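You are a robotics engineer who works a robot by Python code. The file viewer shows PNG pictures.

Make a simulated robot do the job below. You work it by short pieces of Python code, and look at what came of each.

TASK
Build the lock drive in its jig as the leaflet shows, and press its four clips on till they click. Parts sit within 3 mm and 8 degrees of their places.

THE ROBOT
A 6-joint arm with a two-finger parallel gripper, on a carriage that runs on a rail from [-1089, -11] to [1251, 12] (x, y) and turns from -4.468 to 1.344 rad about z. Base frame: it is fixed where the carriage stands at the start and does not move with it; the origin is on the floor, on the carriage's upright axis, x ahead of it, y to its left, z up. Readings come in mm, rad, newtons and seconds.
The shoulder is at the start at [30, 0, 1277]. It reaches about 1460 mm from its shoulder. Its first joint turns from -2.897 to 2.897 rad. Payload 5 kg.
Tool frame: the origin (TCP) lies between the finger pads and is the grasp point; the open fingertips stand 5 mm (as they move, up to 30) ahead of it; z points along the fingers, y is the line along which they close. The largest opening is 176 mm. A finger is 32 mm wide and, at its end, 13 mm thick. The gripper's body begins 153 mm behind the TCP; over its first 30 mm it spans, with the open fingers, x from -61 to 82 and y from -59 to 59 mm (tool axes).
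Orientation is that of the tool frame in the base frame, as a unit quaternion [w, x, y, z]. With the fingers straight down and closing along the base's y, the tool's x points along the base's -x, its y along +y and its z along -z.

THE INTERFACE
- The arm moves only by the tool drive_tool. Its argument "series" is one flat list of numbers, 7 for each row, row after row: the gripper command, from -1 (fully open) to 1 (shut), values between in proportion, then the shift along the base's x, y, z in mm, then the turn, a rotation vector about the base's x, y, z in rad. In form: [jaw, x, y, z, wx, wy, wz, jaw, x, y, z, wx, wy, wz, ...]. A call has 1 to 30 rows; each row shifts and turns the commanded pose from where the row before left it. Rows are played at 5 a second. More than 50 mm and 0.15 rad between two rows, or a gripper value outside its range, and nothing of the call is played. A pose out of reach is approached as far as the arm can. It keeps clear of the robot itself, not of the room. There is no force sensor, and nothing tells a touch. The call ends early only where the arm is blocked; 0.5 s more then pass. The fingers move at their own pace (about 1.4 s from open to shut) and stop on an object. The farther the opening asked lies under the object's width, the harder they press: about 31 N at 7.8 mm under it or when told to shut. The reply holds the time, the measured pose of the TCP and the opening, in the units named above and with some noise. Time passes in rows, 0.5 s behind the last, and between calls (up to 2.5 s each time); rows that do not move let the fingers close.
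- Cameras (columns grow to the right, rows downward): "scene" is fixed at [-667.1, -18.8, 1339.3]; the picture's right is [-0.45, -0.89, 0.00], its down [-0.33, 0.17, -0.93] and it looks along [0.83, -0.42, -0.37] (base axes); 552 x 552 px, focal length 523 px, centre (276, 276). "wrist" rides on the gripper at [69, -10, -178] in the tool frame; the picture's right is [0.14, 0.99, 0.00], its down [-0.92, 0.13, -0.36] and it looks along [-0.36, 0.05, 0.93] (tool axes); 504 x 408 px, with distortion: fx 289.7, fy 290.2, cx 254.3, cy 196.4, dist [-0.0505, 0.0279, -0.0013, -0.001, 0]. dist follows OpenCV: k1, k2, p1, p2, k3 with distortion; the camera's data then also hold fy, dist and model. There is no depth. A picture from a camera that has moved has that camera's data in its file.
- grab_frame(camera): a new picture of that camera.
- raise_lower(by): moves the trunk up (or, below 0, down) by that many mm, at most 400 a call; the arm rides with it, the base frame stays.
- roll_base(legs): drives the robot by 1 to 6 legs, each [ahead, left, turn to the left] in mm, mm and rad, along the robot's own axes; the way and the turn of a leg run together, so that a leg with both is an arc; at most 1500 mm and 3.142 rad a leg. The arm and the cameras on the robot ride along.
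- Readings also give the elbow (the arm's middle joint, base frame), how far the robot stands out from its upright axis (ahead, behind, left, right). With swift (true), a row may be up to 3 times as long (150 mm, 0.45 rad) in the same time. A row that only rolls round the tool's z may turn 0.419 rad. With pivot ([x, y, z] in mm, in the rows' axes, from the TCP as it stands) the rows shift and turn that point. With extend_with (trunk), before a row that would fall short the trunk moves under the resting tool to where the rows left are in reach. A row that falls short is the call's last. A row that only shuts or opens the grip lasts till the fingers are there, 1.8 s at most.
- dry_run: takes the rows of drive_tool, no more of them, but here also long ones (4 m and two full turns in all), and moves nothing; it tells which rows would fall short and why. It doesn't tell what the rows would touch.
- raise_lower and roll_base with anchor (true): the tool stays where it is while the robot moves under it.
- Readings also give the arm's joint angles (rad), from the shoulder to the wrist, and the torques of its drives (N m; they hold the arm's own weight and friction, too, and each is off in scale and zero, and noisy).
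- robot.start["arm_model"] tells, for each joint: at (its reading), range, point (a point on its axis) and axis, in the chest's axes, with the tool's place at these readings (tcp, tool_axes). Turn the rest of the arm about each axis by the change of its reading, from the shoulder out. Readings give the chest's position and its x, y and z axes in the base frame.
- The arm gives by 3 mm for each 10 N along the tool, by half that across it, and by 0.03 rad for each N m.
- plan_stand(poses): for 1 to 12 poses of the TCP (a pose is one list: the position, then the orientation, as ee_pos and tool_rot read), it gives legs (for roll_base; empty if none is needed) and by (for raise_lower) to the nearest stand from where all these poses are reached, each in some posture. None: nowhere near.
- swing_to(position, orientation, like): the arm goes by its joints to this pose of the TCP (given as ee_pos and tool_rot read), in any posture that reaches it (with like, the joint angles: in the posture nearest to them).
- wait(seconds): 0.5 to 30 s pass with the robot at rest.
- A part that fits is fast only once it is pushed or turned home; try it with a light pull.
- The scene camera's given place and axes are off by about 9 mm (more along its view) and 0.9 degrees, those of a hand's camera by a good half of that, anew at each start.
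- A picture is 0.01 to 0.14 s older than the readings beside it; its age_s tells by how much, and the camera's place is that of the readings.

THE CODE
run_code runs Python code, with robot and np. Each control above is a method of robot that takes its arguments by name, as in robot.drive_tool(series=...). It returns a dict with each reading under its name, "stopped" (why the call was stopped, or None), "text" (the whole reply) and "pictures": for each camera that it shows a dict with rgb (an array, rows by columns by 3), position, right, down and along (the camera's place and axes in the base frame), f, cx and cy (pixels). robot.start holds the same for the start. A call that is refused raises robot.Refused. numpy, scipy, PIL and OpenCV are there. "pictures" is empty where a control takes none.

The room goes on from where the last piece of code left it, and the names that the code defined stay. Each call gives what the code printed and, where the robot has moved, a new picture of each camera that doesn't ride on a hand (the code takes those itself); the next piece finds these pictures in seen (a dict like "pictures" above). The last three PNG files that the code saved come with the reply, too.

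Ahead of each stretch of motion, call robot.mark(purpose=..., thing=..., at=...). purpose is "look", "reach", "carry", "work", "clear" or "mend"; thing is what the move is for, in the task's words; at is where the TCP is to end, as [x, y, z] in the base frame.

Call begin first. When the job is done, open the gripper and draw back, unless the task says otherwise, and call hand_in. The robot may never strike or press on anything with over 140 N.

Request:
begin()

```text
The code runs in /workdir/runs/start0.
time_s: 0.0
ee_pos: [684.0, -34.9, 1217.4]
tool_rot: [0.0, 0.0, 1.0, 0.0]
opening: 175.8
joint angles: [0.052, 0.401, 0.0, 1.97, 0.0, 0.768, -0.052]
joint torques: [-0.55, -43.94, 1.85, -18.92, 0.39, 0.06, 0.22]
elbow: [326.3, -17.1, 1856.6]
trunk travel left (down, up): [-244.0, 106.0]
robot x, y, heading: [-1.4, 0.8, -0.003]
stands out: [1482.0, 1321.0, 298.0, 247.0]
chest position: [1.1, 0.2, 1277.4]
chest axes: [[1.0, 0.0, 0.0], [0.0, 1.0, 0.0], [0.0, 0.0, 1.0]]
at 0 s; pictures: scene
```

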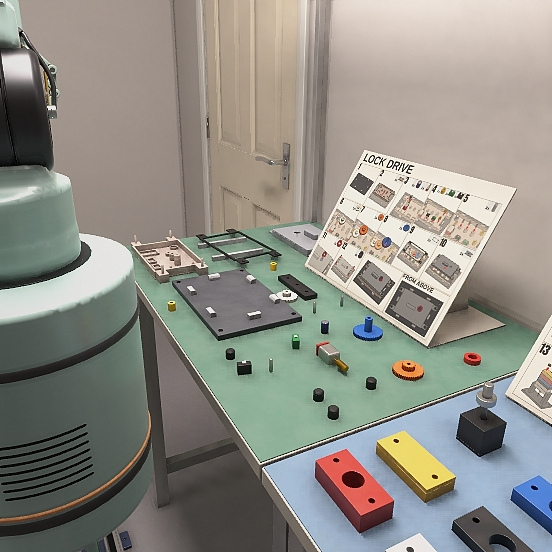

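```python
import json, os
from PIL import Image
def show(d,ind=0):
    for k,v in d.items():
        if isinstance(v,dict):
            print(' '*ind+k); show(v,ind+2)
        elif isinstance(v,np.ndarray) and v.size>30: print(' '*ind+k,v.shape)
        else: print(' '*ind+k,v)
show(robot.start)
r=robot.grab_frame(camera='wrist'); show(r)
Image.fromarray(r['pictures']['wrist']['rgb']).resize((1008,816),Image.LANCZOS).save('w0.png')
s=robot.grab_frame(camera='scene')['pictures']['scene']
Image.fromarray(s['rgb']).crop((120,130,552,460)).resize((1728,1320),Image.LANCZOS).save('s0.png')
print(os.listdir('.'))
```

```text
stopped None
text time_s: 0.0
ee_pos: [684.0, -34.9, 1217.4]
tool_rot: [0.0, 0.0, 1.0, 0.0]
opening: 175.8
joint angles: [0.052, 0.401, 0.0, 1.97, 0.0, 0.768, -0.052]
joint torques: [-0.55, -43.94, 1.85, -18.92, 0.39, 0.06, 0.22]
elbow: [326.3, -17.1, 1856.6]
trunk travel left (down, up): [-244.0, 106.0]
robot x, y, heading: [-1.4, 0.8, -0.003]
stands out: [1482.0, 1321.0, 298.0, 247.0]
chest position: [1.1, 0.2, 1277.4]
chest axes: [[1.0, 0.0, 0.0], [0.0, 1.0, 0.0], [0.0, 0.0, 1.0]]
time_s 0.0
ee_pos [684.0, -34.9, 1217.4]
tool_rot [0.0, 0.0, 1.0, 0.0]
opening 175.8
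joint angles [0.052, 0.401, 0.0, 1.97, 0.0, 0.768, -0.052]
joint torques [-0.55, -43.94, 1.85, -18.92, 0.39, 0.06, 0.22]
elbow [326.3, -17.1, 1856.6]
trunk travel left (down, up) [-244.0, 106.0]
robot x, y, heading [-1.4, 0.8, -0.003]
stands out [1482.0, 1321.0, 298.0, 247.0]
chest position [1.1, 0.2, 1277.4]
chest axes [[1.0, 0.0, 0.0], [0.0, 1.0, 0.0], [0.0, 0.0, 1.0]]
pictures
  scene
    position [-667.1  -18.8 1339.3]
    right [-0.4509 -0.8926  0.    ]
    down [-0.3331  0.1683 -0.9277]
    along [ 0.8281 -0.4183 -0.3732]
    f 523.1
    cx 276.0
    cy 276.0
    age_s 0.079
    rgb (552, 552, 3)
  wrist
    position [ 615.3  -43.2 1394.9]
    right [-1.399e-01  9.902e-01 -5.000e-04]
    down [0.9226 0.1305 0.3629]
    along [ 0.3594  0.0503 -0.9319]
    f 289.7
    cx 254.3
    cy 196.4
    fy 290.2
    dist [-0.0505  0.0279 -0.0013 -0.001   0.    ]
    model radial
    age_s 0.047
    rgb (408, 504, 3)
arm_model
  at [0.05253, 0.4016, 0.0, 1.97135, 0.0, 0.76882, -0.05271]
  range [[-2.86234, 2.86234], [-1.46608, 2.05949], [0.0, 0.0], [0.03491, 2.56563], [-2.86234, 2.86234], [-2.00713, 2.00713], [-3.00197, 3.00197]]
  point [[30.0, 0.0, -178.0], [30.0, 0.0, 0.0], [106.1, -4.0, 179.4], [324.9, -15.5, 580.3], [461.8, -22.7, 503.4], [683.8, -34.4, 273.5], [683.8, -34.4, 203.5]]
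  axis [[0.0, 0.0, -1.0], [0.0525, 0.9986, 0.0], [0.0, 0.0, 0.0], [0.0525, 0.9986, 0.0], [0.6942, -0.0365, -0.7188], [0.0525, 0.9986, 0.0], [-0.0001, 0.0, -1.0]]
  slides [False, False, False, False, False, False, False]
  tcp [683.8, -34.4, -59.5]
  tool_axes [[-1.0, -0.0001, 0.0001], [-0.0001, 1.0, 0.0], [-0.0001, 0.0, -1.0]]
stopped None
text taken
taken 
pictures
  wrist
    position [ 615.3  -43.2 1394.9]
    right [-1.399e-01  9.902e-01 -5.000e-04]
    down [0.9226 0.1305 0.3629]
    along [ 0.3594  0.0503 -0.9319]
    f 289.7
    cx 254.3
    cy 196.4
    fy 290.2
    dist [-0.0505  0.0279 -0.0013 -0.001   0.    ]
    model radial
    age_s 0.047
    rgb (408, 504, 3)
['now.json', '.link', 's0.png', '.new', '.mark', '.shown', 'printed.txt', 'w0.png', 'pics']
at 0 s; pictures: w0.png, s0.png
```

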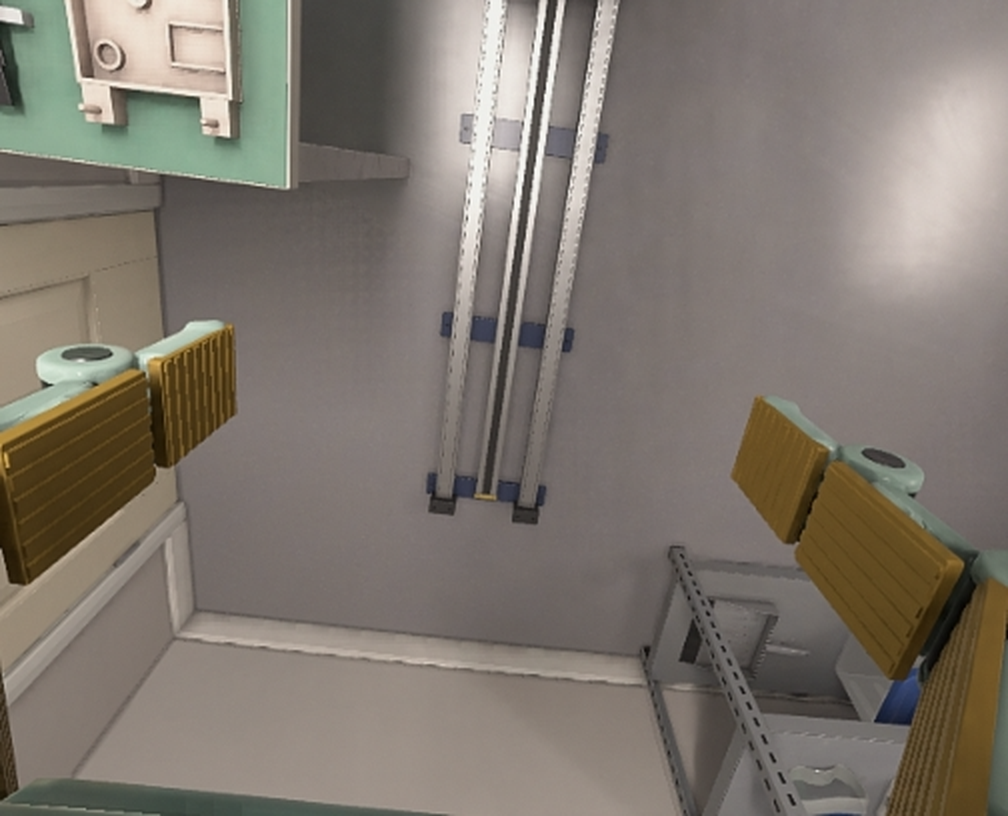

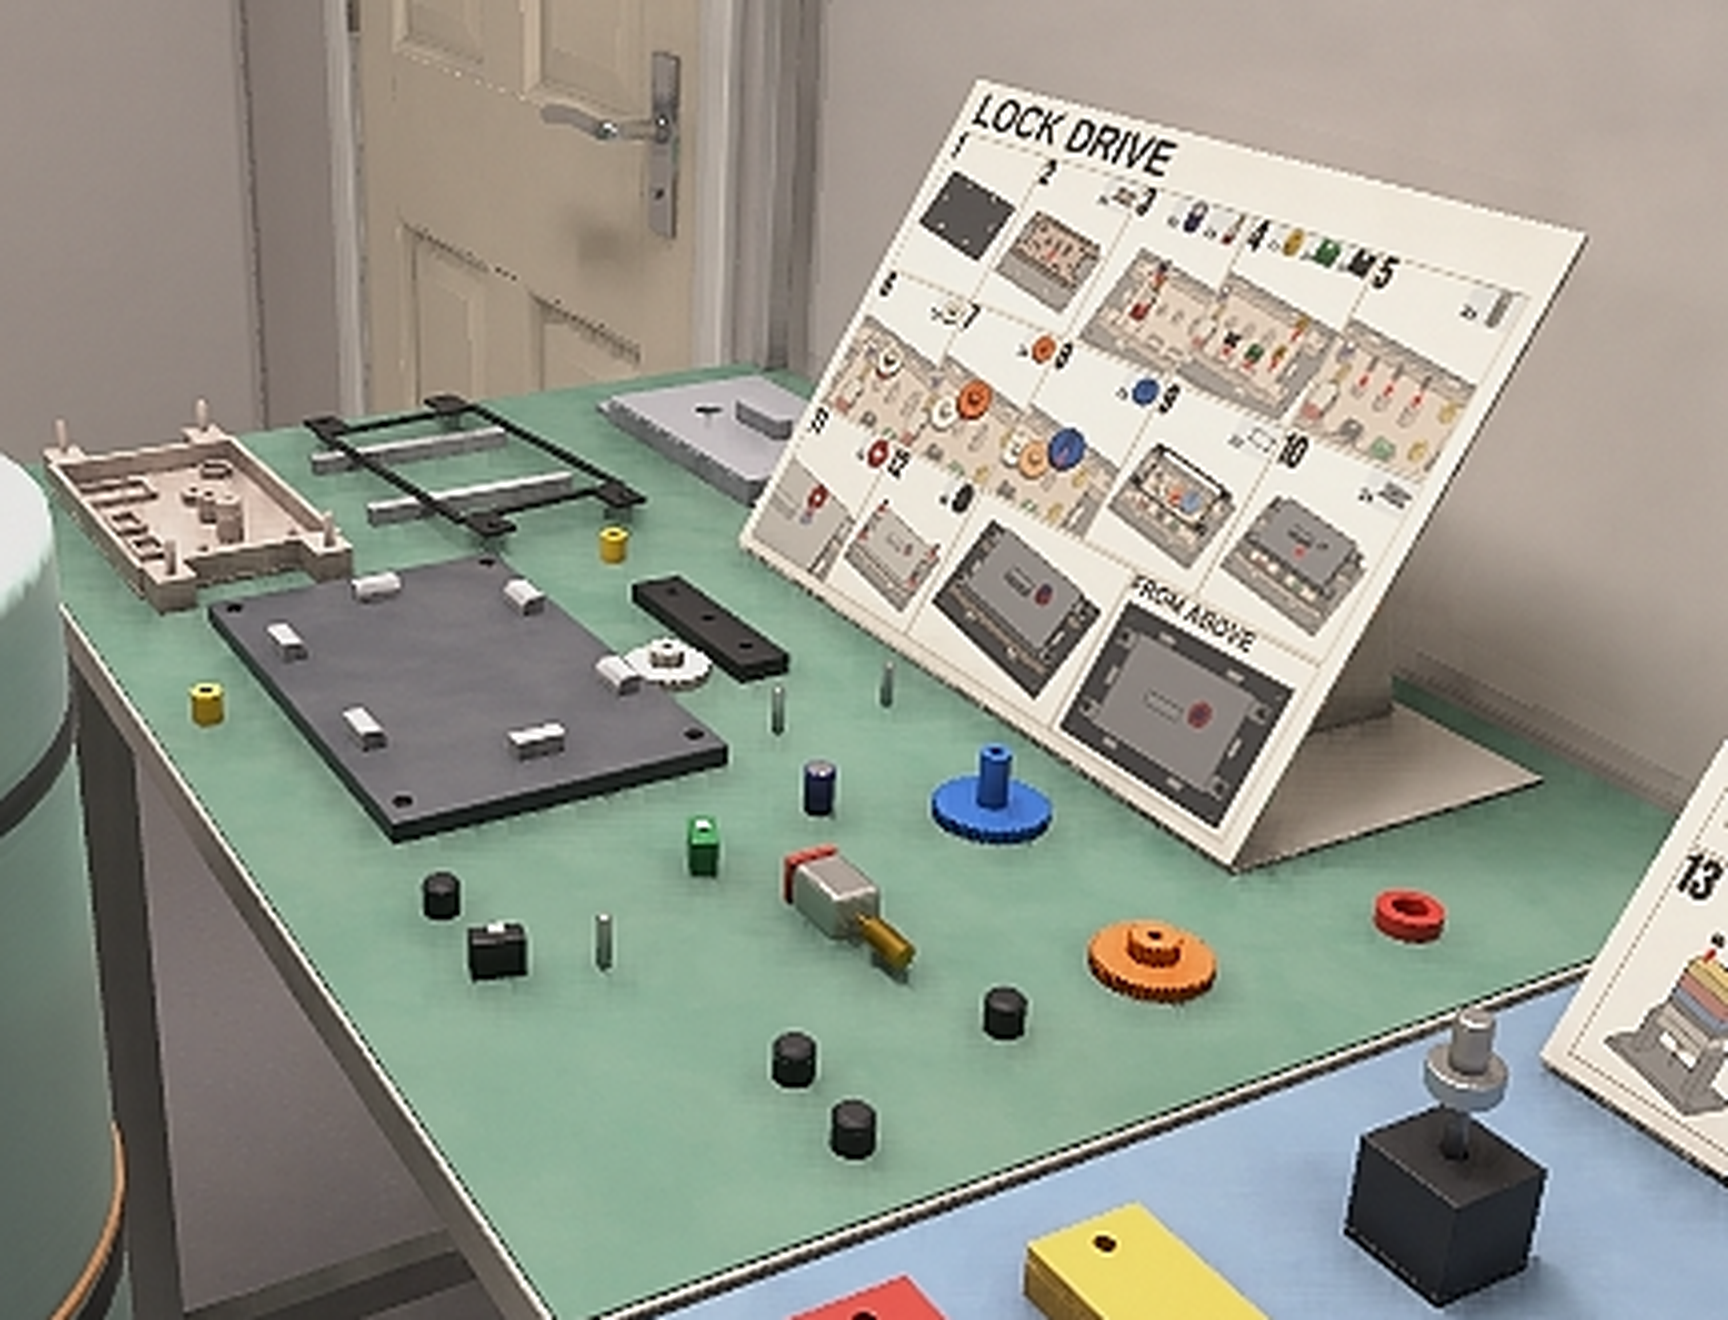

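```python
import cv2, pickle, time
from scipy.spatial.transform import Rotation as Rot
from scipy.optimize import least_squares
np.set_printoptions(precision=2,suppress=True,linewidth=150)
def camR(p): return np.array([p['right'],p['down'],p['along']],float).T
def camK(p): return np.array([[p['f'],0,p['cx']],[0,p.get('fy',p['f']),p['cy']],[0,0,1.]])
def camD(p): return np.array(p.get('dist',[0,0,0,0,0]),float)
def ray(p,uv):
    uv=np.array(uv,float).reshape(-1,1,2)
    n=cv2.undistortPointsIter(uv,camK(p),camD(p),None,None,(3,50,1e-9)).reshape(-1,2)
    d=np.c_[n,np.ones(len(n))]@camR(p).T
    return d/np.linalg.norm(d,axis=1,keepdims=True)
def onz(p,uv,z):
    d=ray(p,uv); o=np.array(p['position'],float)
    P=o+d*((z-o[2])/d[:,2:3])
    return P[0] if len(P)==1 else P
def proj(p,P):
    P=np.array(P,float).reshape(-1,3)
    c=(P-np.array(p['position']))@camR(p)
    x=c[:,0]/c[:,2]; y=c[:,1]/c[:,2]; k1,k2,p1,p2,k3=camD(p); r2=x*x+y*y
    f=1+k1*r2+k2*r2*r2+k3*r2**3
    xd=x*f+2*p1*x*y+p2*(r2+2*x*x); yd=y*f+p1*(r2+2*y*y)+2*p2*x*y
    K=camK(p)
    return np.c_[K[0,0]*xd+K[0,2],K[1,1]*yd+K[1,2]]
def tri(obs):
    A=np.zeros((3,3));b=np.zeros(3)
    for p,uv in obs:
        d=ray(p,uv)[0];M=np.eye(3)-np.outer(d,d);A+=M;b+=M@np.array(p['position'])
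    P=np.linalg.solve(A,b)
    return P,[np.round(proj(p,P)[0]-uv,1) for p,uv in obs]
def grab(cam='wrist',n=6):
    ps=[robot.grab_frame(camera=cam)['pictures'][cam] for i in range(n)]
    p=dict(ps[-1]); p['img']=np.mean([q['rgb'].astype(np.float32) for q in ps],0)
    for k in ['position','right','down','along']: p[k]=np.mean([q[k] for q in ps],0)
    p['rgb']=np.clip(p['img']+.5,0,255).astype(np.uint8)
    return p
W0=grab('wrist'); S0=grab('scene',10)
sc=lambda u,v:(120+(u+.5)/4-.5,130+(v+.5)/4-.5)
wc=lambda u,v:((u+.5)/2-.5,(v+.5)/2-.5)
print(tri([(S0,sc(61,422)),(W0,wc(206,124))]))
print(tri([(S0,sc(202,401)),(W0,wc(82,108))]))
for z in [880,900,920]:
  print(z)
  for n,uv in dict(jig1=(398,840),jig2=(727,765),jig3=(208,620),leafL=(740,548),leafR=(1232,872),ring=(1410,925),clip=(853,1145),tcorner=(555,1315),cover=(755,500),tfar=(740,368)).items(): print(n,onz(S0,sc(*uv),z))
print(open('now.json').read()[:600], os.listdir('pics'))
```

```text
(array([ 614.87, -266.61,  942.98]), [array([-1. ,  0.6]), array([-2.3, -0.4])])
(array([ 616.24, -356.69,  942.75]), [array([-1.3,  1.1]), array([-3.8, -0.7])])
880
jig1 [ 123.49 -303.03  880.  ]
jig2 [ 121.74 -472.4   880.  ]
jig3 [ 411.79 -299.49  880.  ]
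leafL [ 375.48 -624.41  880.  ]
leafR [ -68.63 -619.28  880.  ]
ring [-136.52 -655.19  880.  ]
clip [-156.98 -366.53  880.  ]
tcorner [-187.68 -236.08  880.  ]
cover [ 447.69 -676.9   880.  ]
tfar [ 723.66 -823.07  880.  ]
900
jig1 [  89.06 -290.66  900.  ]
jig2 [  87.39 -452.64  900.  ]
jig3 [ 364.81 -287.27  900.  ]
leafL [ 330.08 -598.04  900.  ]
leafR [ -94.69 -593.13  900.  ]
ring [-159.63 -627.48  900.  ]
clip [-179.19 -351.39  900.  ]
tcorner [-208.55 -226.61  900.  ]
cover [ 399.15 -648.25  900.  ]
tfar [ 663.1  -788.04  900.  ]
920
jig1 [  54.64 -278.28  920.  ]
jig2 [  53.04 -432.89  920.  ]
jig3 [ 317.83 -275.05  920.  ]
leafL [ 284.68 -571.67  920.  ]
leafR [-120.75 -566.98  920.  ]
ring [-182.73 -599.77  920.  ]
clip [-201.41 -336.24  920.  ]
tcorner [-229.43 -217.15  920.  ]
cover [ 350.6  -619.59  920.  ]
tfar [ 602.54 -753.02  920.  ]
{"scene": "pics/001_scene"} ['001_scene.png', '015_scene.json', '007_wrist.png', '005_wrist.json', '019_scene.json', '000_scene.png', '013_scene.png', '017_scene.json', '010_scene.png', '014_scene.json', '011_scene.png', '004_wrist.json', '011_scene.json', '009_wrist.png', '007_wrist.json', '000_wrist.json', '000_scene.json', '004_wrist.png', '005_wrist.png', '016_scene.png', '013_scene.json', '008_wrist.png', '016_scene.json', '003_scene.json', '014_scene.png', '003_scene.png', '000_wrist.png', '017_scene.png', '002_wrist.png', '015_scene.png', '006_wrist.png', '009_wrist.json', '008_wrist.json', '006_wrist.json', '002_wrist.json', '018_scene.json', '018_scene.png', '010_scene.json', '012_scene.png', '001_scene.json', '019_scene.png', '012_scene.json']
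at 0 s; pictures: none, as the robot has not moved
```

```python
def save(a,name,scale=1):
    im=Image.fromarray(np.clip(a,0,255).astype(np.uint8))
    if scale!=1: im=im.resize((int(im.width*scale),int(im.height*scale)),Image.BICUBIC)
    im.save(name)
def planeview(p,O,U,V,w,h,res):
    uu,vv=np.meshgrid(np.arange(int(w*res))/res,np.arange(int(h*res))/res)
    P=np.array(O,float)+uu[...,None]*np.array(U,float)+vv[...,None]*np.array(V,float)
    uv=proj(p,P.reshape(-1,3)).reshape(uu.shape+(2,)).astype(np.float32)
    return cv2.remap(p['img'],uv[...,0],uv[...,1],cv2.INTER_CUBIC)
src=np.float32([sc(978,80),sc(1586,234),sc(1232,868),sc(741,543)])
H=cv2.getPerspectiveTransform(src,np.float32([[0,0],[1600,0],[1600,1100],[0,1100]]))
save(cv2.warpPerspective(S0['img'],H,(1600,1100),flags=cv2.INTER_CUBIC),'leaf.png')
def topview(p,x0,x1,y0,y1,z,res,grid=50):
    # as seen from the robot: picture right = -x, picture down = +y
    a=np.clip(planeview(p,[x1,y0,z],[-1,0,0],[0,1,0],x1-x0,y1-y0,res),0,255).astype(np.uint8).copy()
    if grid:
        for x in np.arange(np.ceil(x0/grid)*grid,x1+1e-6,grid):
            u=int(round((x1-x)*res)); cv2.line(a,(u,0),(u,10),(255,255,0),1); cv2.putText(a,'%g'%x,(u-12,22),0,.4,(255,255,0),1)
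        for y in np.arange(np.ceil(y0/grid)*grid,y1+1e-6,grid):
            v=int(round((y-y0)*res)); cv2.line(a,(0,v),(10,v),(255,255,0),1); cv2.putText(a,'%g'%y,(12,v+4),0,.4,(255,255,0),1)
    return a
save(topview(S0,-300,750,-850,-180,897,1.6),'top.png')
```

```text
at 0 s; pictures: leaf.png, top.png
```

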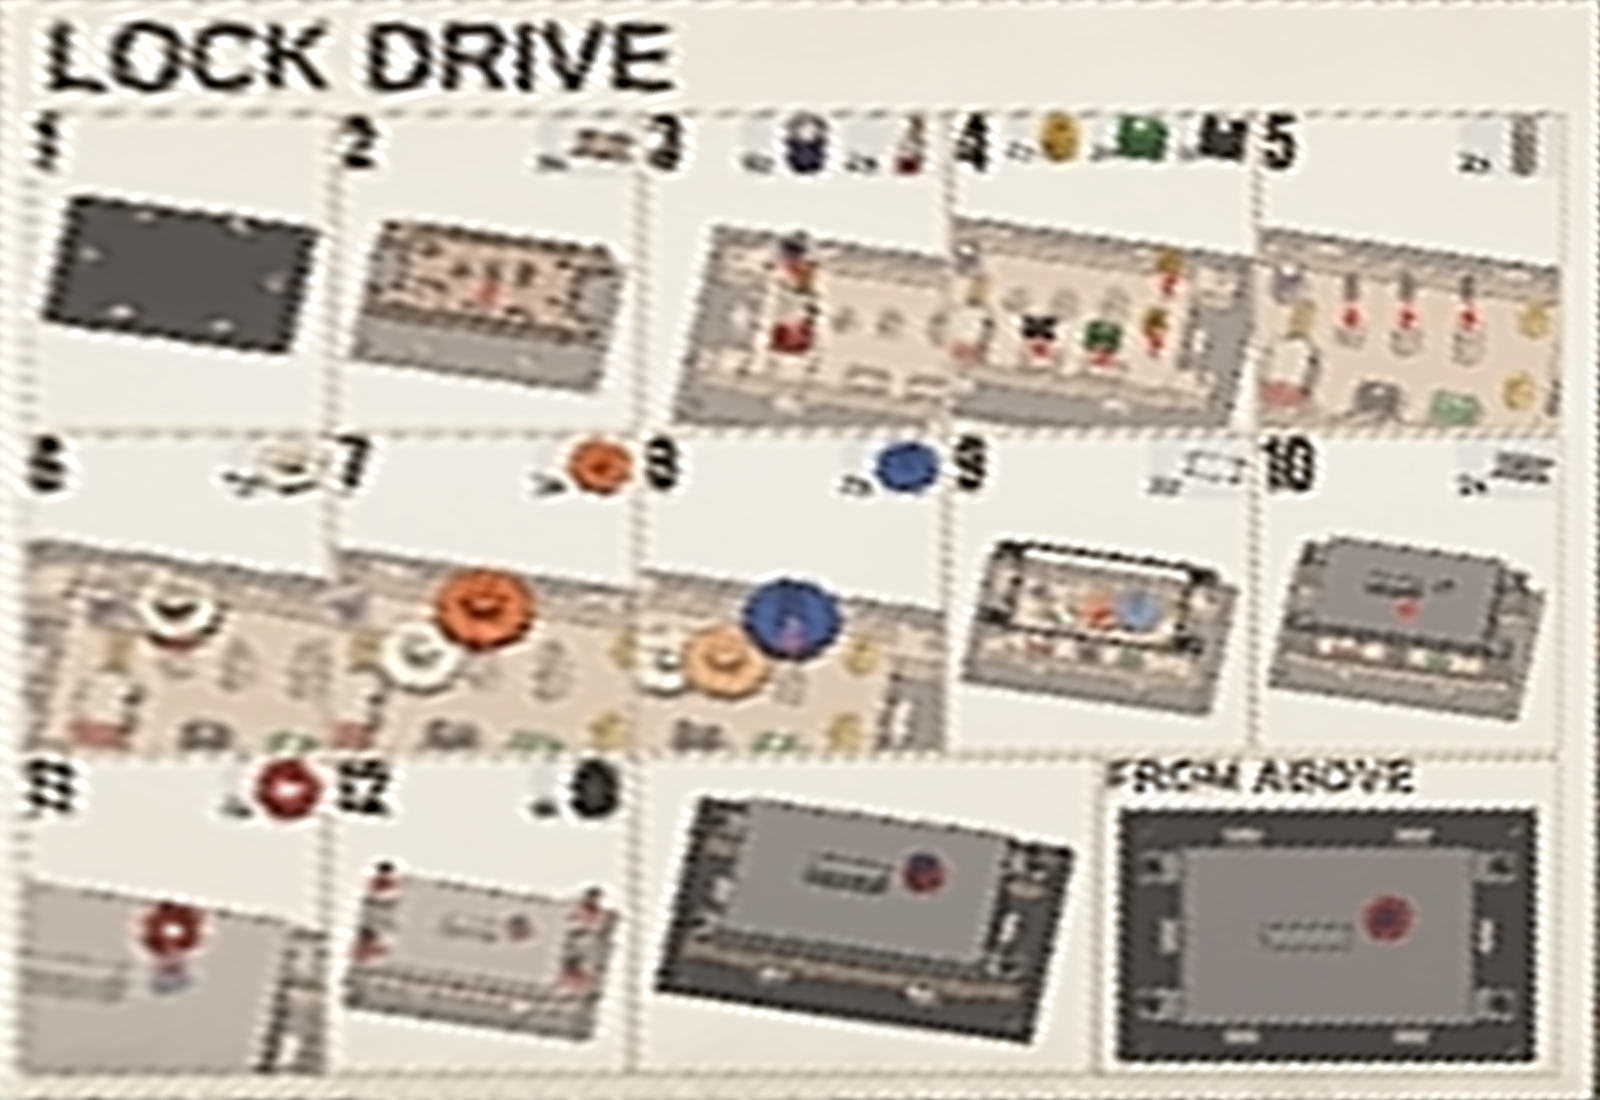

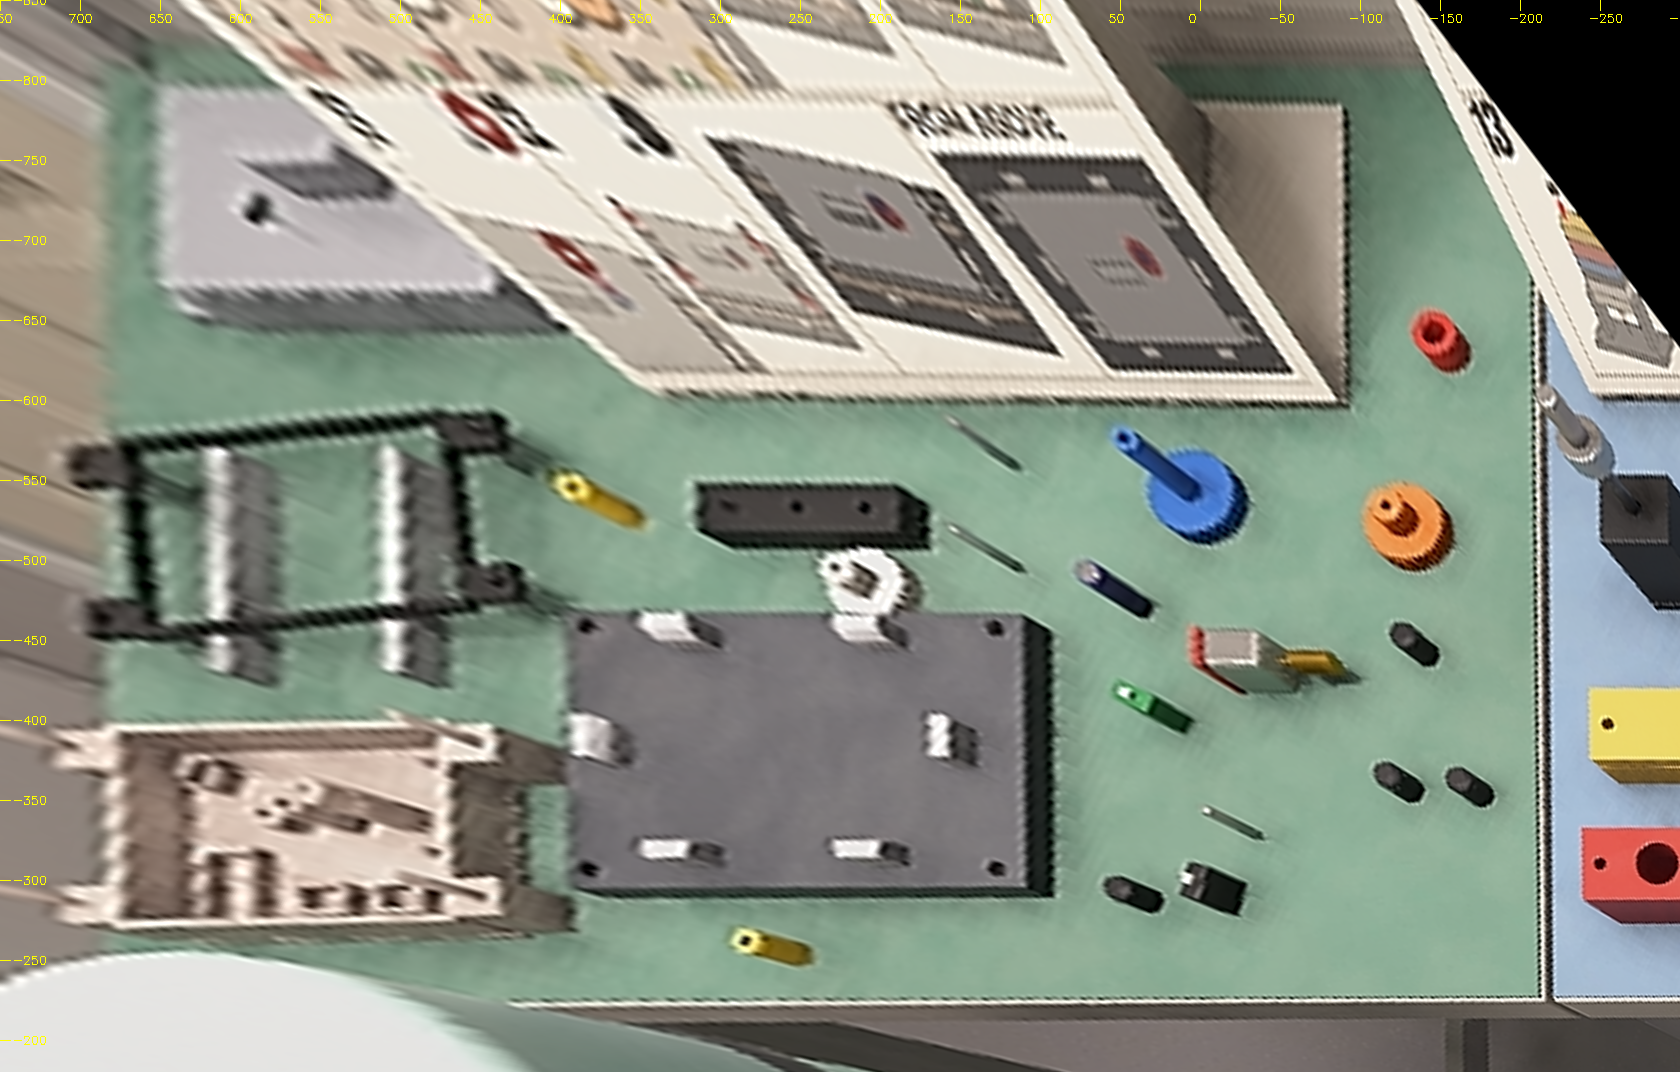

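```python
def onplane(p,uv,P0,n):
    d=ray(p,uv)[0];o=np.array(p['position']);n=np.array(n,float)
    return o+d*((np.array(P0)-o)@n)/(d@n)
LR=onz(S0,sc(1232,868),897); LL=onz(S0,sc(741,543),897)
print(LL,LR,onplane(S0,sc(978,80),LL,[1,0,0]),onplane(S0,sc(1586,234),LR,[1,0,0]))
a=robot.grab_frame(camera='wrist')['pictures']['wrist']['rgb'].astype(float); print('img noise',np.std(a-W0['img']))
for i in range(5):
    r=robot.wait(seconds=0.5); p=robot.grab_frame(camera='wrist')['pictures']['wrist']
    print(r['time_s'],r['ee_pos'],r['tool_rot'],r['opening'],r['joint angles'],r['joint torques'],r['chest position'],list(p['position']),list(p['along']))
def Rdown(yaw,tilt=0):
    # yaw 0: tool x = -base x
    return Rot.from_euler('z',yaw,degrees=True)*Rot.from_quat([0,1,0,0])*Rot.from_euler('y',-tilt,degrees=True)
def q(R): x=R.as_quat(); return [float(x[3]),float(x[0]),float(x[1]),float(x[2])]
def Rq(t): return Rot.from_quat([t[1],t[2],t[3],t[0]])
print(Rdown(-90,34).as_matrix())
Q=q(Rdown(0))
for ps in ([[520,-320,930],[240,-375,930],[-15,-287,930],[-38,-328,1030],[35,-468,930]], [[530,-500,930],[520,-710,930],[240,-375,930]], [[520,-710,930],[-175,-352,930]],[[530,-500,930],[-175,-352,930]]):
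    print(robot.plan_stand(poses=[p+Q for p in ps])['text'])
```

```text
[ 343.89 -606.68  897.  ] [ -88.17 -599.4   897.  ] [ 343.89 -758.68 1158.28] [ -88.17 -750.99 1153.45]
img noise 1.8441564533259833
0.5 [683.9, -34.9, 1217.3] [0.0, 0.0, 1.0, 0.0] 175.8 [0.052, 0.401, 0.0, 1.972, 0.0, 0.77, -0.052] [-0.49, -43.84, 1.94, -19.29, 0.42, 0.02, 0.31] [1.1, 0.2, 1277.4] [np.float64(615.3), np.float64(-43.2), np.float64(1394.8)] [np.float64(0.3592), np.float64(0.0503), np.float64(-0.9319)]
1.0 [684.0, -34.9, 1217.4] [0.0, 0.0, 1.0, 0.0] 175.8 [0.052, 0.401, 0.0, 1.97, 0.0, 0.77, -0.052] [-0.82, -44.12, 1.91, -18.85, 0.4, -0.02, 0.29] [1.1, 0.2, 1277.4] [np.float64(615.3), np.float64(-43.2), np.float64(1394.8)] [np.float64(0.3594), np.float64(0.0503), np.float64(-0.9319)]
1.5 [684.0, -34.9, 1217.4] [0.0, 0.0, 1.0, 0.0] 175.8 [0.052, 0.401, 0.0, 1.97, 0.0, 0.768, -0.052] [-0.96, -44.04, 1.95, -18.95, 0.45, 0.06, 0.26] [1.1, 0.2, 1277.4] [np.float64(615.3), np.float64(-43.2), np.float64(1394.8)] [np.float64(0.3594), np.float64(0.0503), np.float64(-0.9319)]
2.0 [684.0, -34.9, 1217.4] [0.0, 0.0, 1.0, 0.0] 175.8 [0.052, 0.401, 0.0, 1.97, 0.0, 0.768, -0.052] [-0.89, -44.16, 1.93, -18.89, 0.38, 0.12, 0.29] [1.1, 0.2, 1277.4] [np.float64(615.3), np.float64(-43.2), np.float64(1394.8)] [np.float64(0.3594), np.float64(0.0503), np.float64(-0.9319)]
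2.5 [684.0, -34.9, 1217.4] [0.0, 0.0, 1.0, 0.0] 175.8 [0.052, 0.401, 0.0, 1.97, 0.0, 0.77, -0.052] [-0.72, -43.94, 2.13, -19.03, 0.46, 0.06, 0.22] [1.1, 0.2, 1277.4] [np.float64(615.3), np.float64(-43.2), np.float64(1394.8)] [np.float64(0.3594), np.float64(0.0503), np.float64(-0.9319)]
[[-0.    1.    0.  ]
 [ 0.83  0.   -0.56]
 [-0.56 -0.   -0.83]]
legs: [[-384.4, -3.7, 0.0]]
by: 0.0
legs: []
by: 100.0
legs: [[65.5, 0.6, 0.0]]
by: 0.0
legs: [[65.5, 0.6, 0.0]]
by: 0.0
at 3 s; pictures: scene
```

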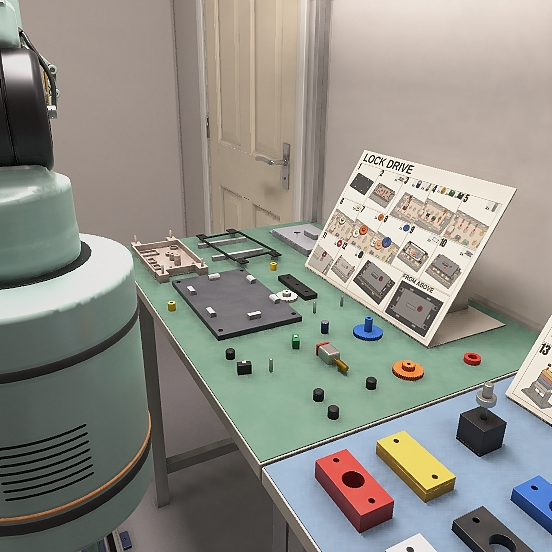

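```python
AM=robot.start['arm_model']
def fk(j,chest=(0,0,0)):
    R=np.eye(3);t=np.zeros(3)
    for i in range(7):
        ax=np.array(AM['axis'][i],float)
        if np.linalg.norm(ax)<.5: continue
        Ri=Rot.from_rotvec(ax/np.linalg.norm(ax)*(j[i]-AM['at'][i])).as_matrix();pt=np.array(AM['point'][i])
        t=t+R@(pt-Ri@pt);R=R@Ri
    return R@np.array(AM['tcp'])+t+np.array(chest),R@np.array(AM['tool_axes']).T
JI=[0,1,3,4,5,6]
def ik(P,R,chest,j0=None):
    j0=np.array(AM['at'] if j0 is None else j0,float).copy()
    j0[0]=-np.arctan2(P[1]-chest[1],P[0]-chest[0])
    def f(x):
        j=j0.copy();j[JI]=x;p,Rm=fk(j,chest)
        return np.r_[p-P,300*Rot.from_matrix(Rm@R.as_matrix().T).as_rotvec()]
    s=least_squares(f,j0[JI]);j=j0.copy();j[JI]=s.x
    return j,np.linalg.norm(s.fun)
for ch in [(0,0,1277),(0,0,1383),(0,0,1100)]:
  for rad in [380,420,460,500,900,1000,1080]:
    print(ch,rad,*ik(np.array([rad,0,930.]),Rdown(0),ch))
```

```text
(0, 0, 1277) 380 [-0.    0.76  0.    2.76 -0.   -0.37  0.  ] 7.000886157507962e-13
(0, 0, 1277) 420 [-0.    0.73  0.    2.67 -0.   -0.26  0.  ] 1.4051605288330358e-13
(0, 0, 1277) 460 [-0.    0.72  0.    2.59 -0.   -0.17  0.  ] 5.802867375092946e-13
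(0, 0, 1277) 500 [-0.    0.72  0.    2.5  -0.   -0.08  0.  ] 2.3527856260619235e-13
(0, 0, 1277) 900 [-0.    0.95  0.    1.56  0.    0.63 -0.  ] 5.107943662814313e-13
(0, 0, 1277) 1000 [-0.    1.07  0.    1.24  0.    0.83 -0.  ] 3.268647144618864e-13
(0, 0, 1277) 1080 [-0.    1.21  0.    0.9   0.    1.03 -0.  ] 2.4637952928538156e-13
(0, 0, 1383) 380 [-0.    1.04  0.    2.71 -0.   -0.61 -0.  ] 7.416324518859901e-13
(0, 0, 1383) 420 [-0.    0.99  0.    2.63 -0.   -0.48 -0.  ] 2.437176691616681e-13
(0, 0, 1383) 460 [-0.    0.96  0.    2.55 -0.   -0.37 -0.  ] 8.598550002884283e-13
(0, 0, 1383) 500 [-0.    0.94  0.    2.47 -0.   -0.27 -0.  ] 3.674604317198458e-13
(0, 0, 1383) 900 [-0.    1.08  0.    1.53  0.    0.53 -0.  ] 4.759164553161783e-13
(0, 0, 1383) 1000 [-0.    1.19  0.    1.21  0.    0.74 -0.  ] 2.432246590207084e-13
(0, 0, 1383) 1080 [-0.    1.32  0.    0.87  0.    0.95 -0.  ] 1.055238762130217e-12
(0, 0, 1100) 380 [-0.    0.26  0.    2.68  0.    0.2  -0.  ] 6.697413696344953e-13
(0, 0, 1100) 420 [-0.    0.3   0.    2.6   0.    0.25 -0.  ] 3.273214705932508e-13
(0, 0, 1100) 460 [-0.    0.33  0.    2.52  0.    0.29 -0.  ] 2.3436836983988483e-13
(0, 0, 1100) 500 [-0.    0.36  0.    2.44  0.    0.34 -0.  ] 2.4021826812218054e-13
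(0, 0, 1100) 900 [-0.    0.77  0.    1.51  0.    0.86 -0.  ] 3.6074442757752857e-14
(0, 0, 1100) 1000 [-0.    0.91  0.    1.19  0.    1.04 -0.  ] 3.6153544142715946e-14
(0, 0, 1100) 1080 [-0.    1.07  0.    0.84  0.    1.24 -0.  ] 5.758497196978295e-14
at 3 s; pictures: none, as the robot has not moved
```

```python
for n,uv in dict(doorbase1=(163,215),doorbase2=(178,500),corner=(195,610),farwall=(640,655),railend=(485,497),shelf=(676,548),leg=(408,168)).items(): print(n,onz(W0,wc(*uv),0))
print('table corner',onz(W0,wc(292,186),897))
print(tri([(S0,sc(62,450)),(W0,wc(220,130))]))
ch=(830,8,1090)
def ikw(P,R,base,head,j0=None):
    Rz=Rot.from_euler('z',-head)
    return ik(Rz.apply(np.array(P,float)-np.array([base[0],base[1],0])),Rz*R,(0,0,base[2]),j0)
for n,P,R in [('hous',(520,-320,925),Rdown(180)),('hous',(535,-305,925),Rdown(180)),('jig',(240,-375,930),Rdown(180)),('motor',(-40,-430,930),Rdown(180)),('blue',(0,-535,1000),Rdown(180)),('orange',(-135,-515,930),Rdown(180)),('leaf',(120,-640,1054),Rdown(-90,38))]:
    print(n,*ikw(P,R,ch,-2.4))
```

```text
doorbase1 [ 824.83 -831.88    0.  ]
doorbase2 [1605.17 -848.94    0.  ]
corner [1999.37 -826.52    0.  ]
farwall [1979.24  570.14    0.  ]
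railend [1468.84    8.99    0.  ]
shelf [1563.07  580.77    0.  ]
leg [ 645.88 -269.91    0.  ]
table corner [ 652.69 -217.17  897.  ]
(array([ 617.65, -265.76,  923.78]), [array([-1.1,  0.6]), array([-2.3, -0.4])])
hous [-0.08  0.31  0.    2.54  0.    0.3   0.82] 2.70484185573627e-13
hous [-0.08  0.29  0.    2.58  0.    0.27  0.82] 3.239221718997993e-13
jig [0.17 0.54 0.   2.   0.   0.6  0.57] 5.071363988056053e-13
motor [0.28 0.87 0.   1.27 0.   1.01 0.46] 2.7348190093661e-13
blue [0.17 0.84 0.   1.15 0.   1.14 0.57] 1.1310673585972391e-13
orange [0.25 1.11 0.   0.72 0.   1.32 0.49] 5.120175404105574e-13
leaf [ 0.19  0.63  0.    1.64  0.93  0.71 -1.7 ] 1.3509856483897506e-13
at 3 s; pictures: none, as the robot has not moved
```

```python
th=-2.4
V=np.array([[np.sin(th)/th,-(1-np.cos(th))/th],[(1-np.cos(th))/th,np.sin(th)/th]])
leg=np.linalg.solve(V,[850,8]); print(leg)
robot.mark(purpose='look',thing='leaflet',at=[320,-430,1217])
r=robot.roll_base(legs=[[float(leg[0]),float(leg[1]),th]]); print(r['text'])
PICS={'W0':W0,'S0':S0}
def look(name,scale=2.5,n=6):
    p=grab('wrist',n); p['r']={k:v for k,v in LAST.items() if k not in('pictures','text')}; PICS[name]=p
    if scale: save(p['img'],name+'.png',scale)
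    return p
LAST=r
W1=look('W1')
```

```text
[ 386.96 1023.73]
time_s: 8.8
ee_pos: [327.9, -411.0, 1216.8]
tool_rot: [-0.001, 0.937, 0.348, 0.0]
opening: 175.8
joint angles: [0.052, 0.401, 0.0, 1.972, 0.002, 0.768, -0.054]
joint torques: [0.71, -44.47, 1.85, -19.25, 0.46, 0.12, 0.15]
elbow: [606.7, -190.7, 1858.7]
trunk travel left (down, up): [-244.0, 106.0]
robot x, y, heading: [870.1, 10.8, -2.429]
stands out: [1760.0, 555.0, 498.0, 1513.0]
chest position: [869.1, 8.7, 1276.9]
chest axes: [[-0.7584, -0.6518, -0.0001], [0.6518, -0.7584, -0.0003], [0.0001, -0.0003, 1.0]]
cut short: leg 1
at 9 s; pictures: scene, W1.png
```

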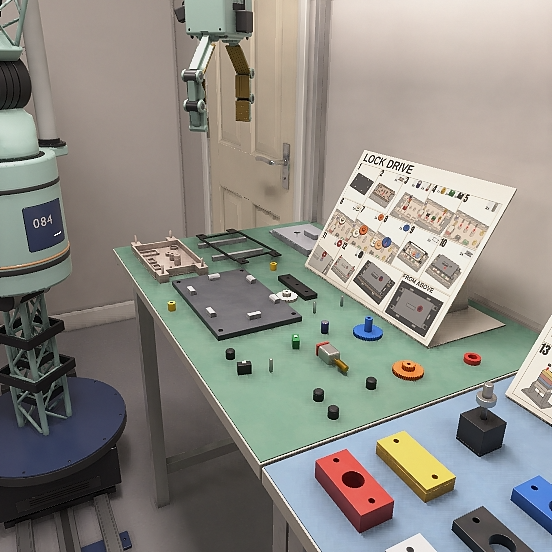

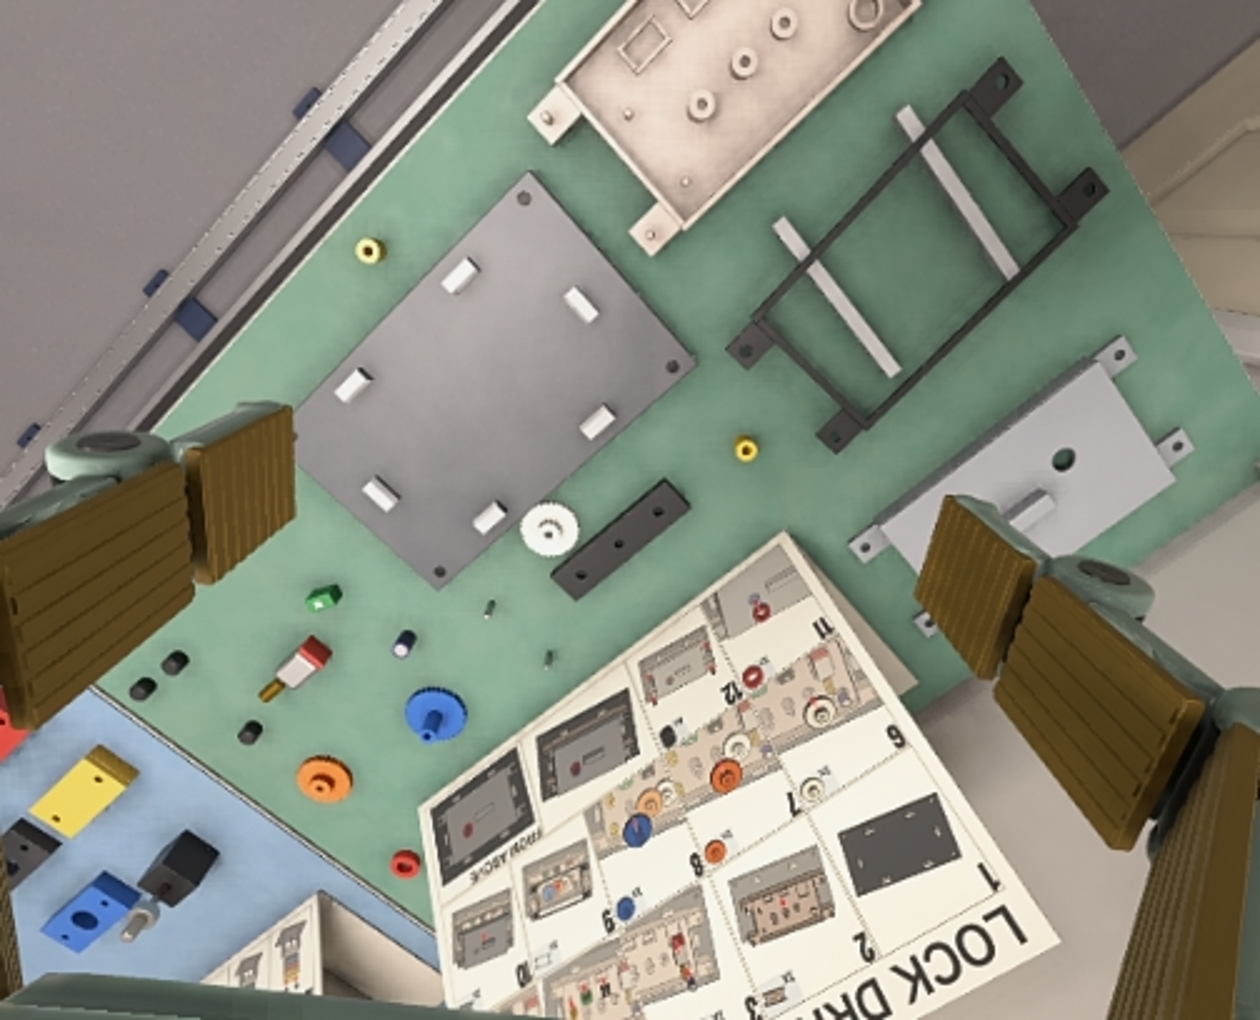

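```python
def w25(u,v,s=2.5): return ((u+.5)/s-.5,(v+.5)/s-.5)
print(tri([(S0,sc(741,543)),(W1,w25(786,532))]))
print(tri([(S0,sc(1232,868)),(W1,w25(419,806))]))
print(tri([(S0,sc(978,80)),(W1,w25(1060,941))]))
for n,a,b in [('hole1',(402,800),None),('hole2',(694,734),(439,571)),('hole3',(487,562),(672,366)),('hole4',(234,608),(524,198)),('y1',(207,690),(369,250)),('y2',(613,534),(746,450)),('ring',(1410,905),(404,866))]:
    if b: print(n,tri([(S0,sc(*a)),(W1,w25(*b))]))
CMD={'p':np.array(LAST['ee_pos'],float),'R':Rq(LAST['tool_rot']),'jaw':-1.0}
def sync():
    CMD['p']=np.array(LAST['ee_pos'],float);CMD['R']=Rq(LAST['tool_rot'])
def jaw_of(mm): return float(np.clip(1-2*mm/176.,-1,1))
LOG=[]
def report(r,tag=''):
    e=np.array(r['ee_pos'])-CMD['p']; er=(Rq(r['tool_rot'])*CMD['R'].inv()).as_rotvec()
    print(tag,'t',r['time_s'],'pos',r['ee_pos'],'err',e,'rerr(mrad)',er*1000,'open',r['opening'],'tq',r['joint torques'],'STOP '+str(r['stopped']) if r['stopped'] else '')
    if 'short' in r['text']: print(r['text'])
def play(rows,tag='',quiet=False):
    global LAST
    rows=np.array(rows,float).reshape(-1,7)
    for k in range(0,len(rows),30):
        part=rows[k:k+30]
        r=robot.drive_tool(series=[float(x) for x in part.ravel()]); LAST=r
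        for w in part:
            CMD['p']=CMD['p']+w[1:4];CMD['R']=Rot.from_rotvec(w[4:7])*CMD['R'];CMD['jaw']=w[0]
        LOG.append((tag,CMD['p'].copy(),CMD['R'].as_quat(),{k:v for k,v in r.items() if k not in('pictures',)}))
        if not quiet or r['stopped']: report(r,tag)
        if r['stopped']: sync(); raise RuntimeError('stopped: '+r['text'])
    return r
def plan(wps,R=None,jaw=None,v=45.,w=0.13,blend=35.,acc=22.,rs=(0,1),js=(0,1),vend=None):
    # a smooth path through the points wps; the turn and the jaw change run over the shares rs / js of it
    pts=[CMD['p'].copy()]+[np.array(x,float) for x in wps]
    poly=[pts[0]]
    for i in range(1,len(pts)-1):
        a,b,c=pts[i-1],pts[i],pts[i+1]
        la,lc=np.linalg.norm(b-a),np.linalg.norm(c-b)
        d=min(blend,la*(.5 if i>1 else .6),lc*(.5 if i<len(pts)-2 else .6))
        p0=b+(a-b)*d/max(la,1e-6);p1=b+(c-b)*d/max(lc,1e-6)
        poly+= [(1-t)**2*p0+2*t*(1-t)*b+t*t*p1 for t in np.linspace(0,1,9)]
    poly.append(pts[-1]);poly=np.array(poly)
    s=np.r_[0,np.cumsum(np.linalg.norm(np.diff(poly,axis=0),axis=1))];L=s[-1]
    rv=np.zeros(3) if R is None else (R if isinstance(R,np.ndarray) else (R*CMD['R'].inv()).as_rotvec())
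    ang=np.linalg.norm(rv)
    Le=max(L,ang/w*v/(rs[1]-rs[0]),1e-6)
    n=1
    while True:
        k=np.arange(n); sp=np.minimum(np.minimum(acc*(k+.6),acc*(n-k-.4)*(1 if vend is None else vend)),v)
        if sp.sum()>=Le: break
        n+=1
    u=np.r_[0,np.cumsum(sp)]/sp.sum()
    P=np.array([np.interp(u*L,s,poly[:,i]) for i in range(3)]).T if L>1e-6 else np.tile(pts[0],(n+1,1))
    ur=np.clip((u-rs[0])/(rs[1]-rs[0]),0,1);uj=np.clip((u-js[0])/(js[1]-js[0]+1e-9),0,1)
    j1=CMD['jaw'] if jaw is None else jaw
    return np.array([np.r_[CMD['jaw']+(j1-CMD['jaw'])*uj[i+1],P[i+1]-P[i],rv*(ur[i+1]-ur[i])] for i in range(n)])
def go(wps,R=None,jaw=None,tag='',**kw): return play(plan(wps,R,jaw,**kw),tag)
def dry(rows): print(robot.dry_run(series=[float(x) for x in np.array(rows).ravel()])['text'])
```

```text
(array([ 313.43, -592.01,  911.29]), [array([ 1.1, -0.6]), array([-0.6, -1.5])])
(array([ -93.07, -596.54,  901.57]), [array([ 1. , -0.7]), array([-0.1, -0.9])])
(array([ 313.21, -734.2 , 1161.29]), [array([-0.8,  1.2]), array([1.4, 3. ])])
hole2 (array([ 100.31, -445.38,  913.18]), [array([ 1.6, -0.6]), array([-0.6, -1.6])])
hole3 (array([ 330.75, -441.35,  919.48]), [array([ 1.8, -0.5]), array([-0.9, -2.4])])
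hole4 (array([ 330.42, -299.72,  917.38]), [array([3.3, 0. ]), array([-2.1, -4.4])])
y1 (array([ 235.54, -256.9 ,  917.79]), [array([3.3, 0.1]), array([-2.2, -3.8])])
y2 (array([ 331.52, -518.77,  922.98]), [array([ 1.4, -0.5]), array([-0.7, -1.8])])
ring (array([-153.88, -634.37,  905.68]), [array([ 0.9, -0.7]), array([-0.1, -0.9])])
at 9 s; pictures: none, as the robot has not moved
```

```python
Rl=Rdown(-96,39)
cam=np.array([105,-668,1029.])+255*np.array([0,.87,.49])
Pl=cam-Rl.apply([69,-10,-178]); print(Pl)
nrm=np.array([0,.872,.489])
for t in [(16,101,5),(-16,101,5),(16,-101,5),(-16,-101,5),(-61,0,-153)]: print((Pl+Rl.apply(t)-np.array([105,-668,1029.]))@nrm)
robot.mark(purpose='look',thing='leaflet',at=[float(x) for x in Pl])
LAST=robot.raise_lower(by=-170); print(LAST['text']); sync()
W2=look('W2')
rows=plan([Pl],Rl); print(len(rows)); dry(rows)
```

```text
[  97.63 -611.93 1059.04]
55.60774873850319
43.88866864256175
74.01981037232066
62.30073027637931
182.8888601351354
time_s: 11.5
ee_pos: [326.8, -411.1, 1046.7]
tool_rot: [-0.001, 0.937, 0.348, 0.0]
opening: 175.8
joint angles: [0.052, 0.401, 0.0, 1.97, 0.0, 0.77, -0.052]
joint torques: [-0.52, -44.17, 2.06, -18.89, 0.43, 0.01, 0.24]
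elbow: [613.3, -189.6, 1687.0]
trunk travel left (down, up): [-74.0, 276.0]
robot x, y, heading: [870.2, 10.8, -2.429]
stands out: [1760.0, 555.0, 497.0, 1513.0]
chest position: [869.1, 8.3, 1107.1]
chest axes: [[-0.7586, -0.6516, -0.0001], [0.6516, -0.7586, 0.0], [-0.0001, -0.0001, 1.0]]
10
every row is in reach
at 11 s; pictures: scene, W2.png
```

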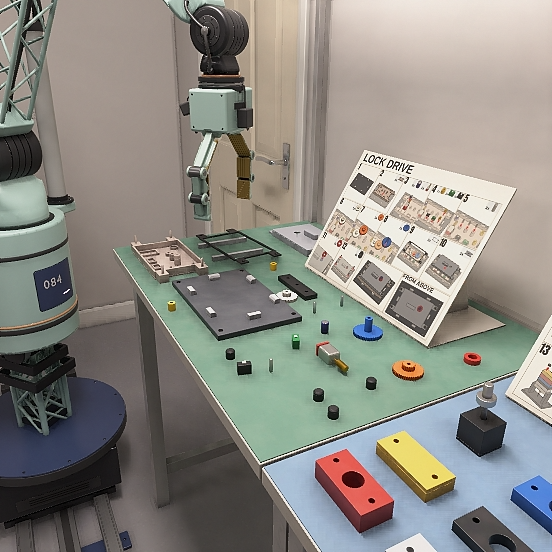

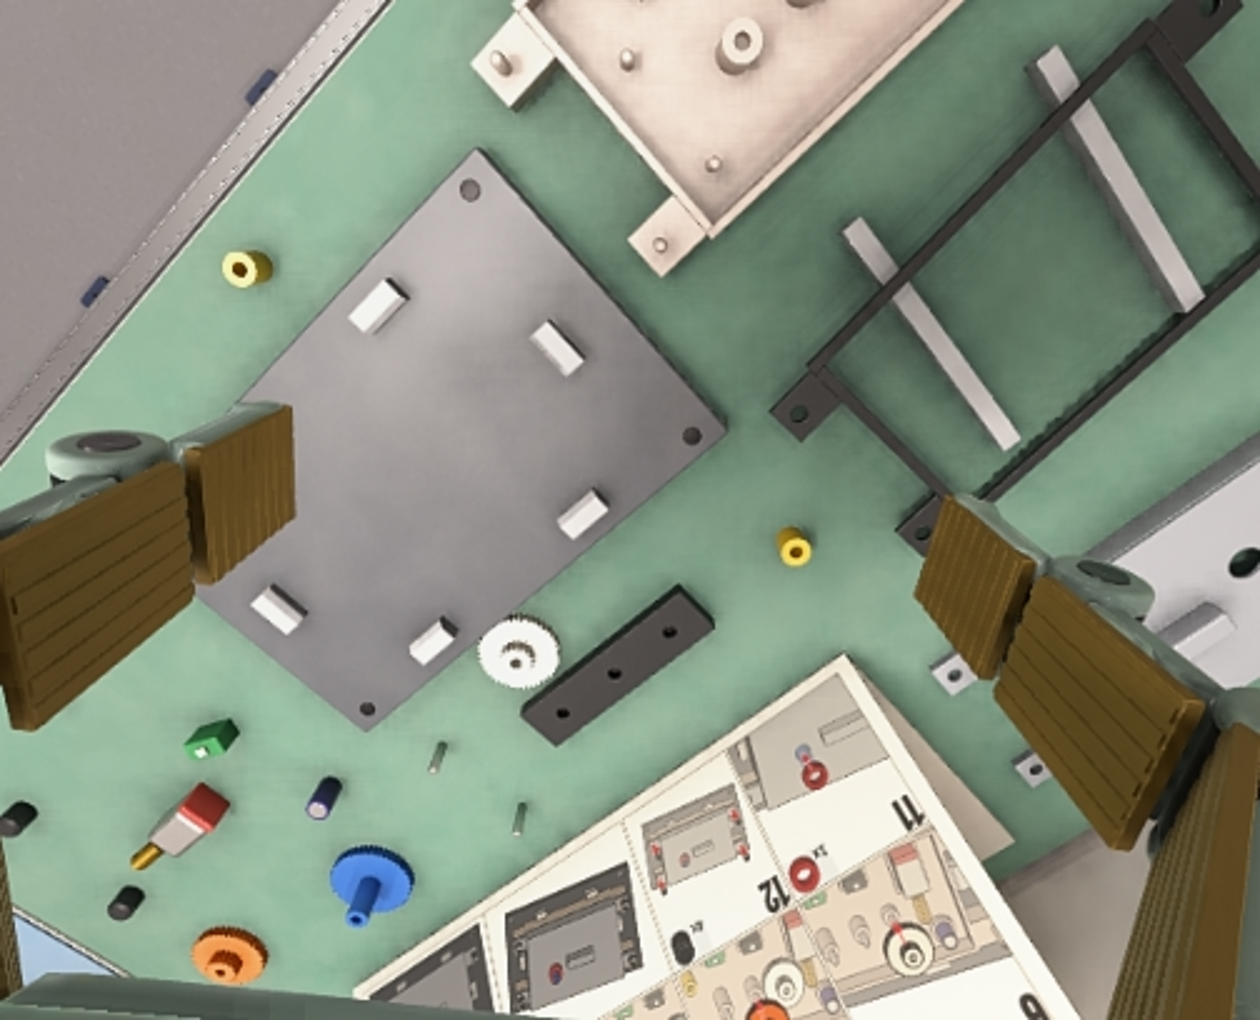

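```python
print(tri([(W2,w25(845,655)),(W1,w25(786,532))]))
play(rows,'leaflet')
W3=look('W3',0,n=12)
a=np.rot90(W3['img'],2)
save(a,'W3.png',3)
```

```text
(array([ 308.72, -608.99,  883.08]), [array([ 0., -0.]), array([-0.,  0.])])
leaflet t 13.9 pos [99.7, -611.8, 1060.0] err [2.07 0.13 0.96] rerr(mrad) [ 7.78 -5.38  5.89] open 175.8 tq [0.46, -60.04, 1.78, -21.84, 1.17, 0.46, 0.53]
at 14 s; pictures: scene, W3.png
```

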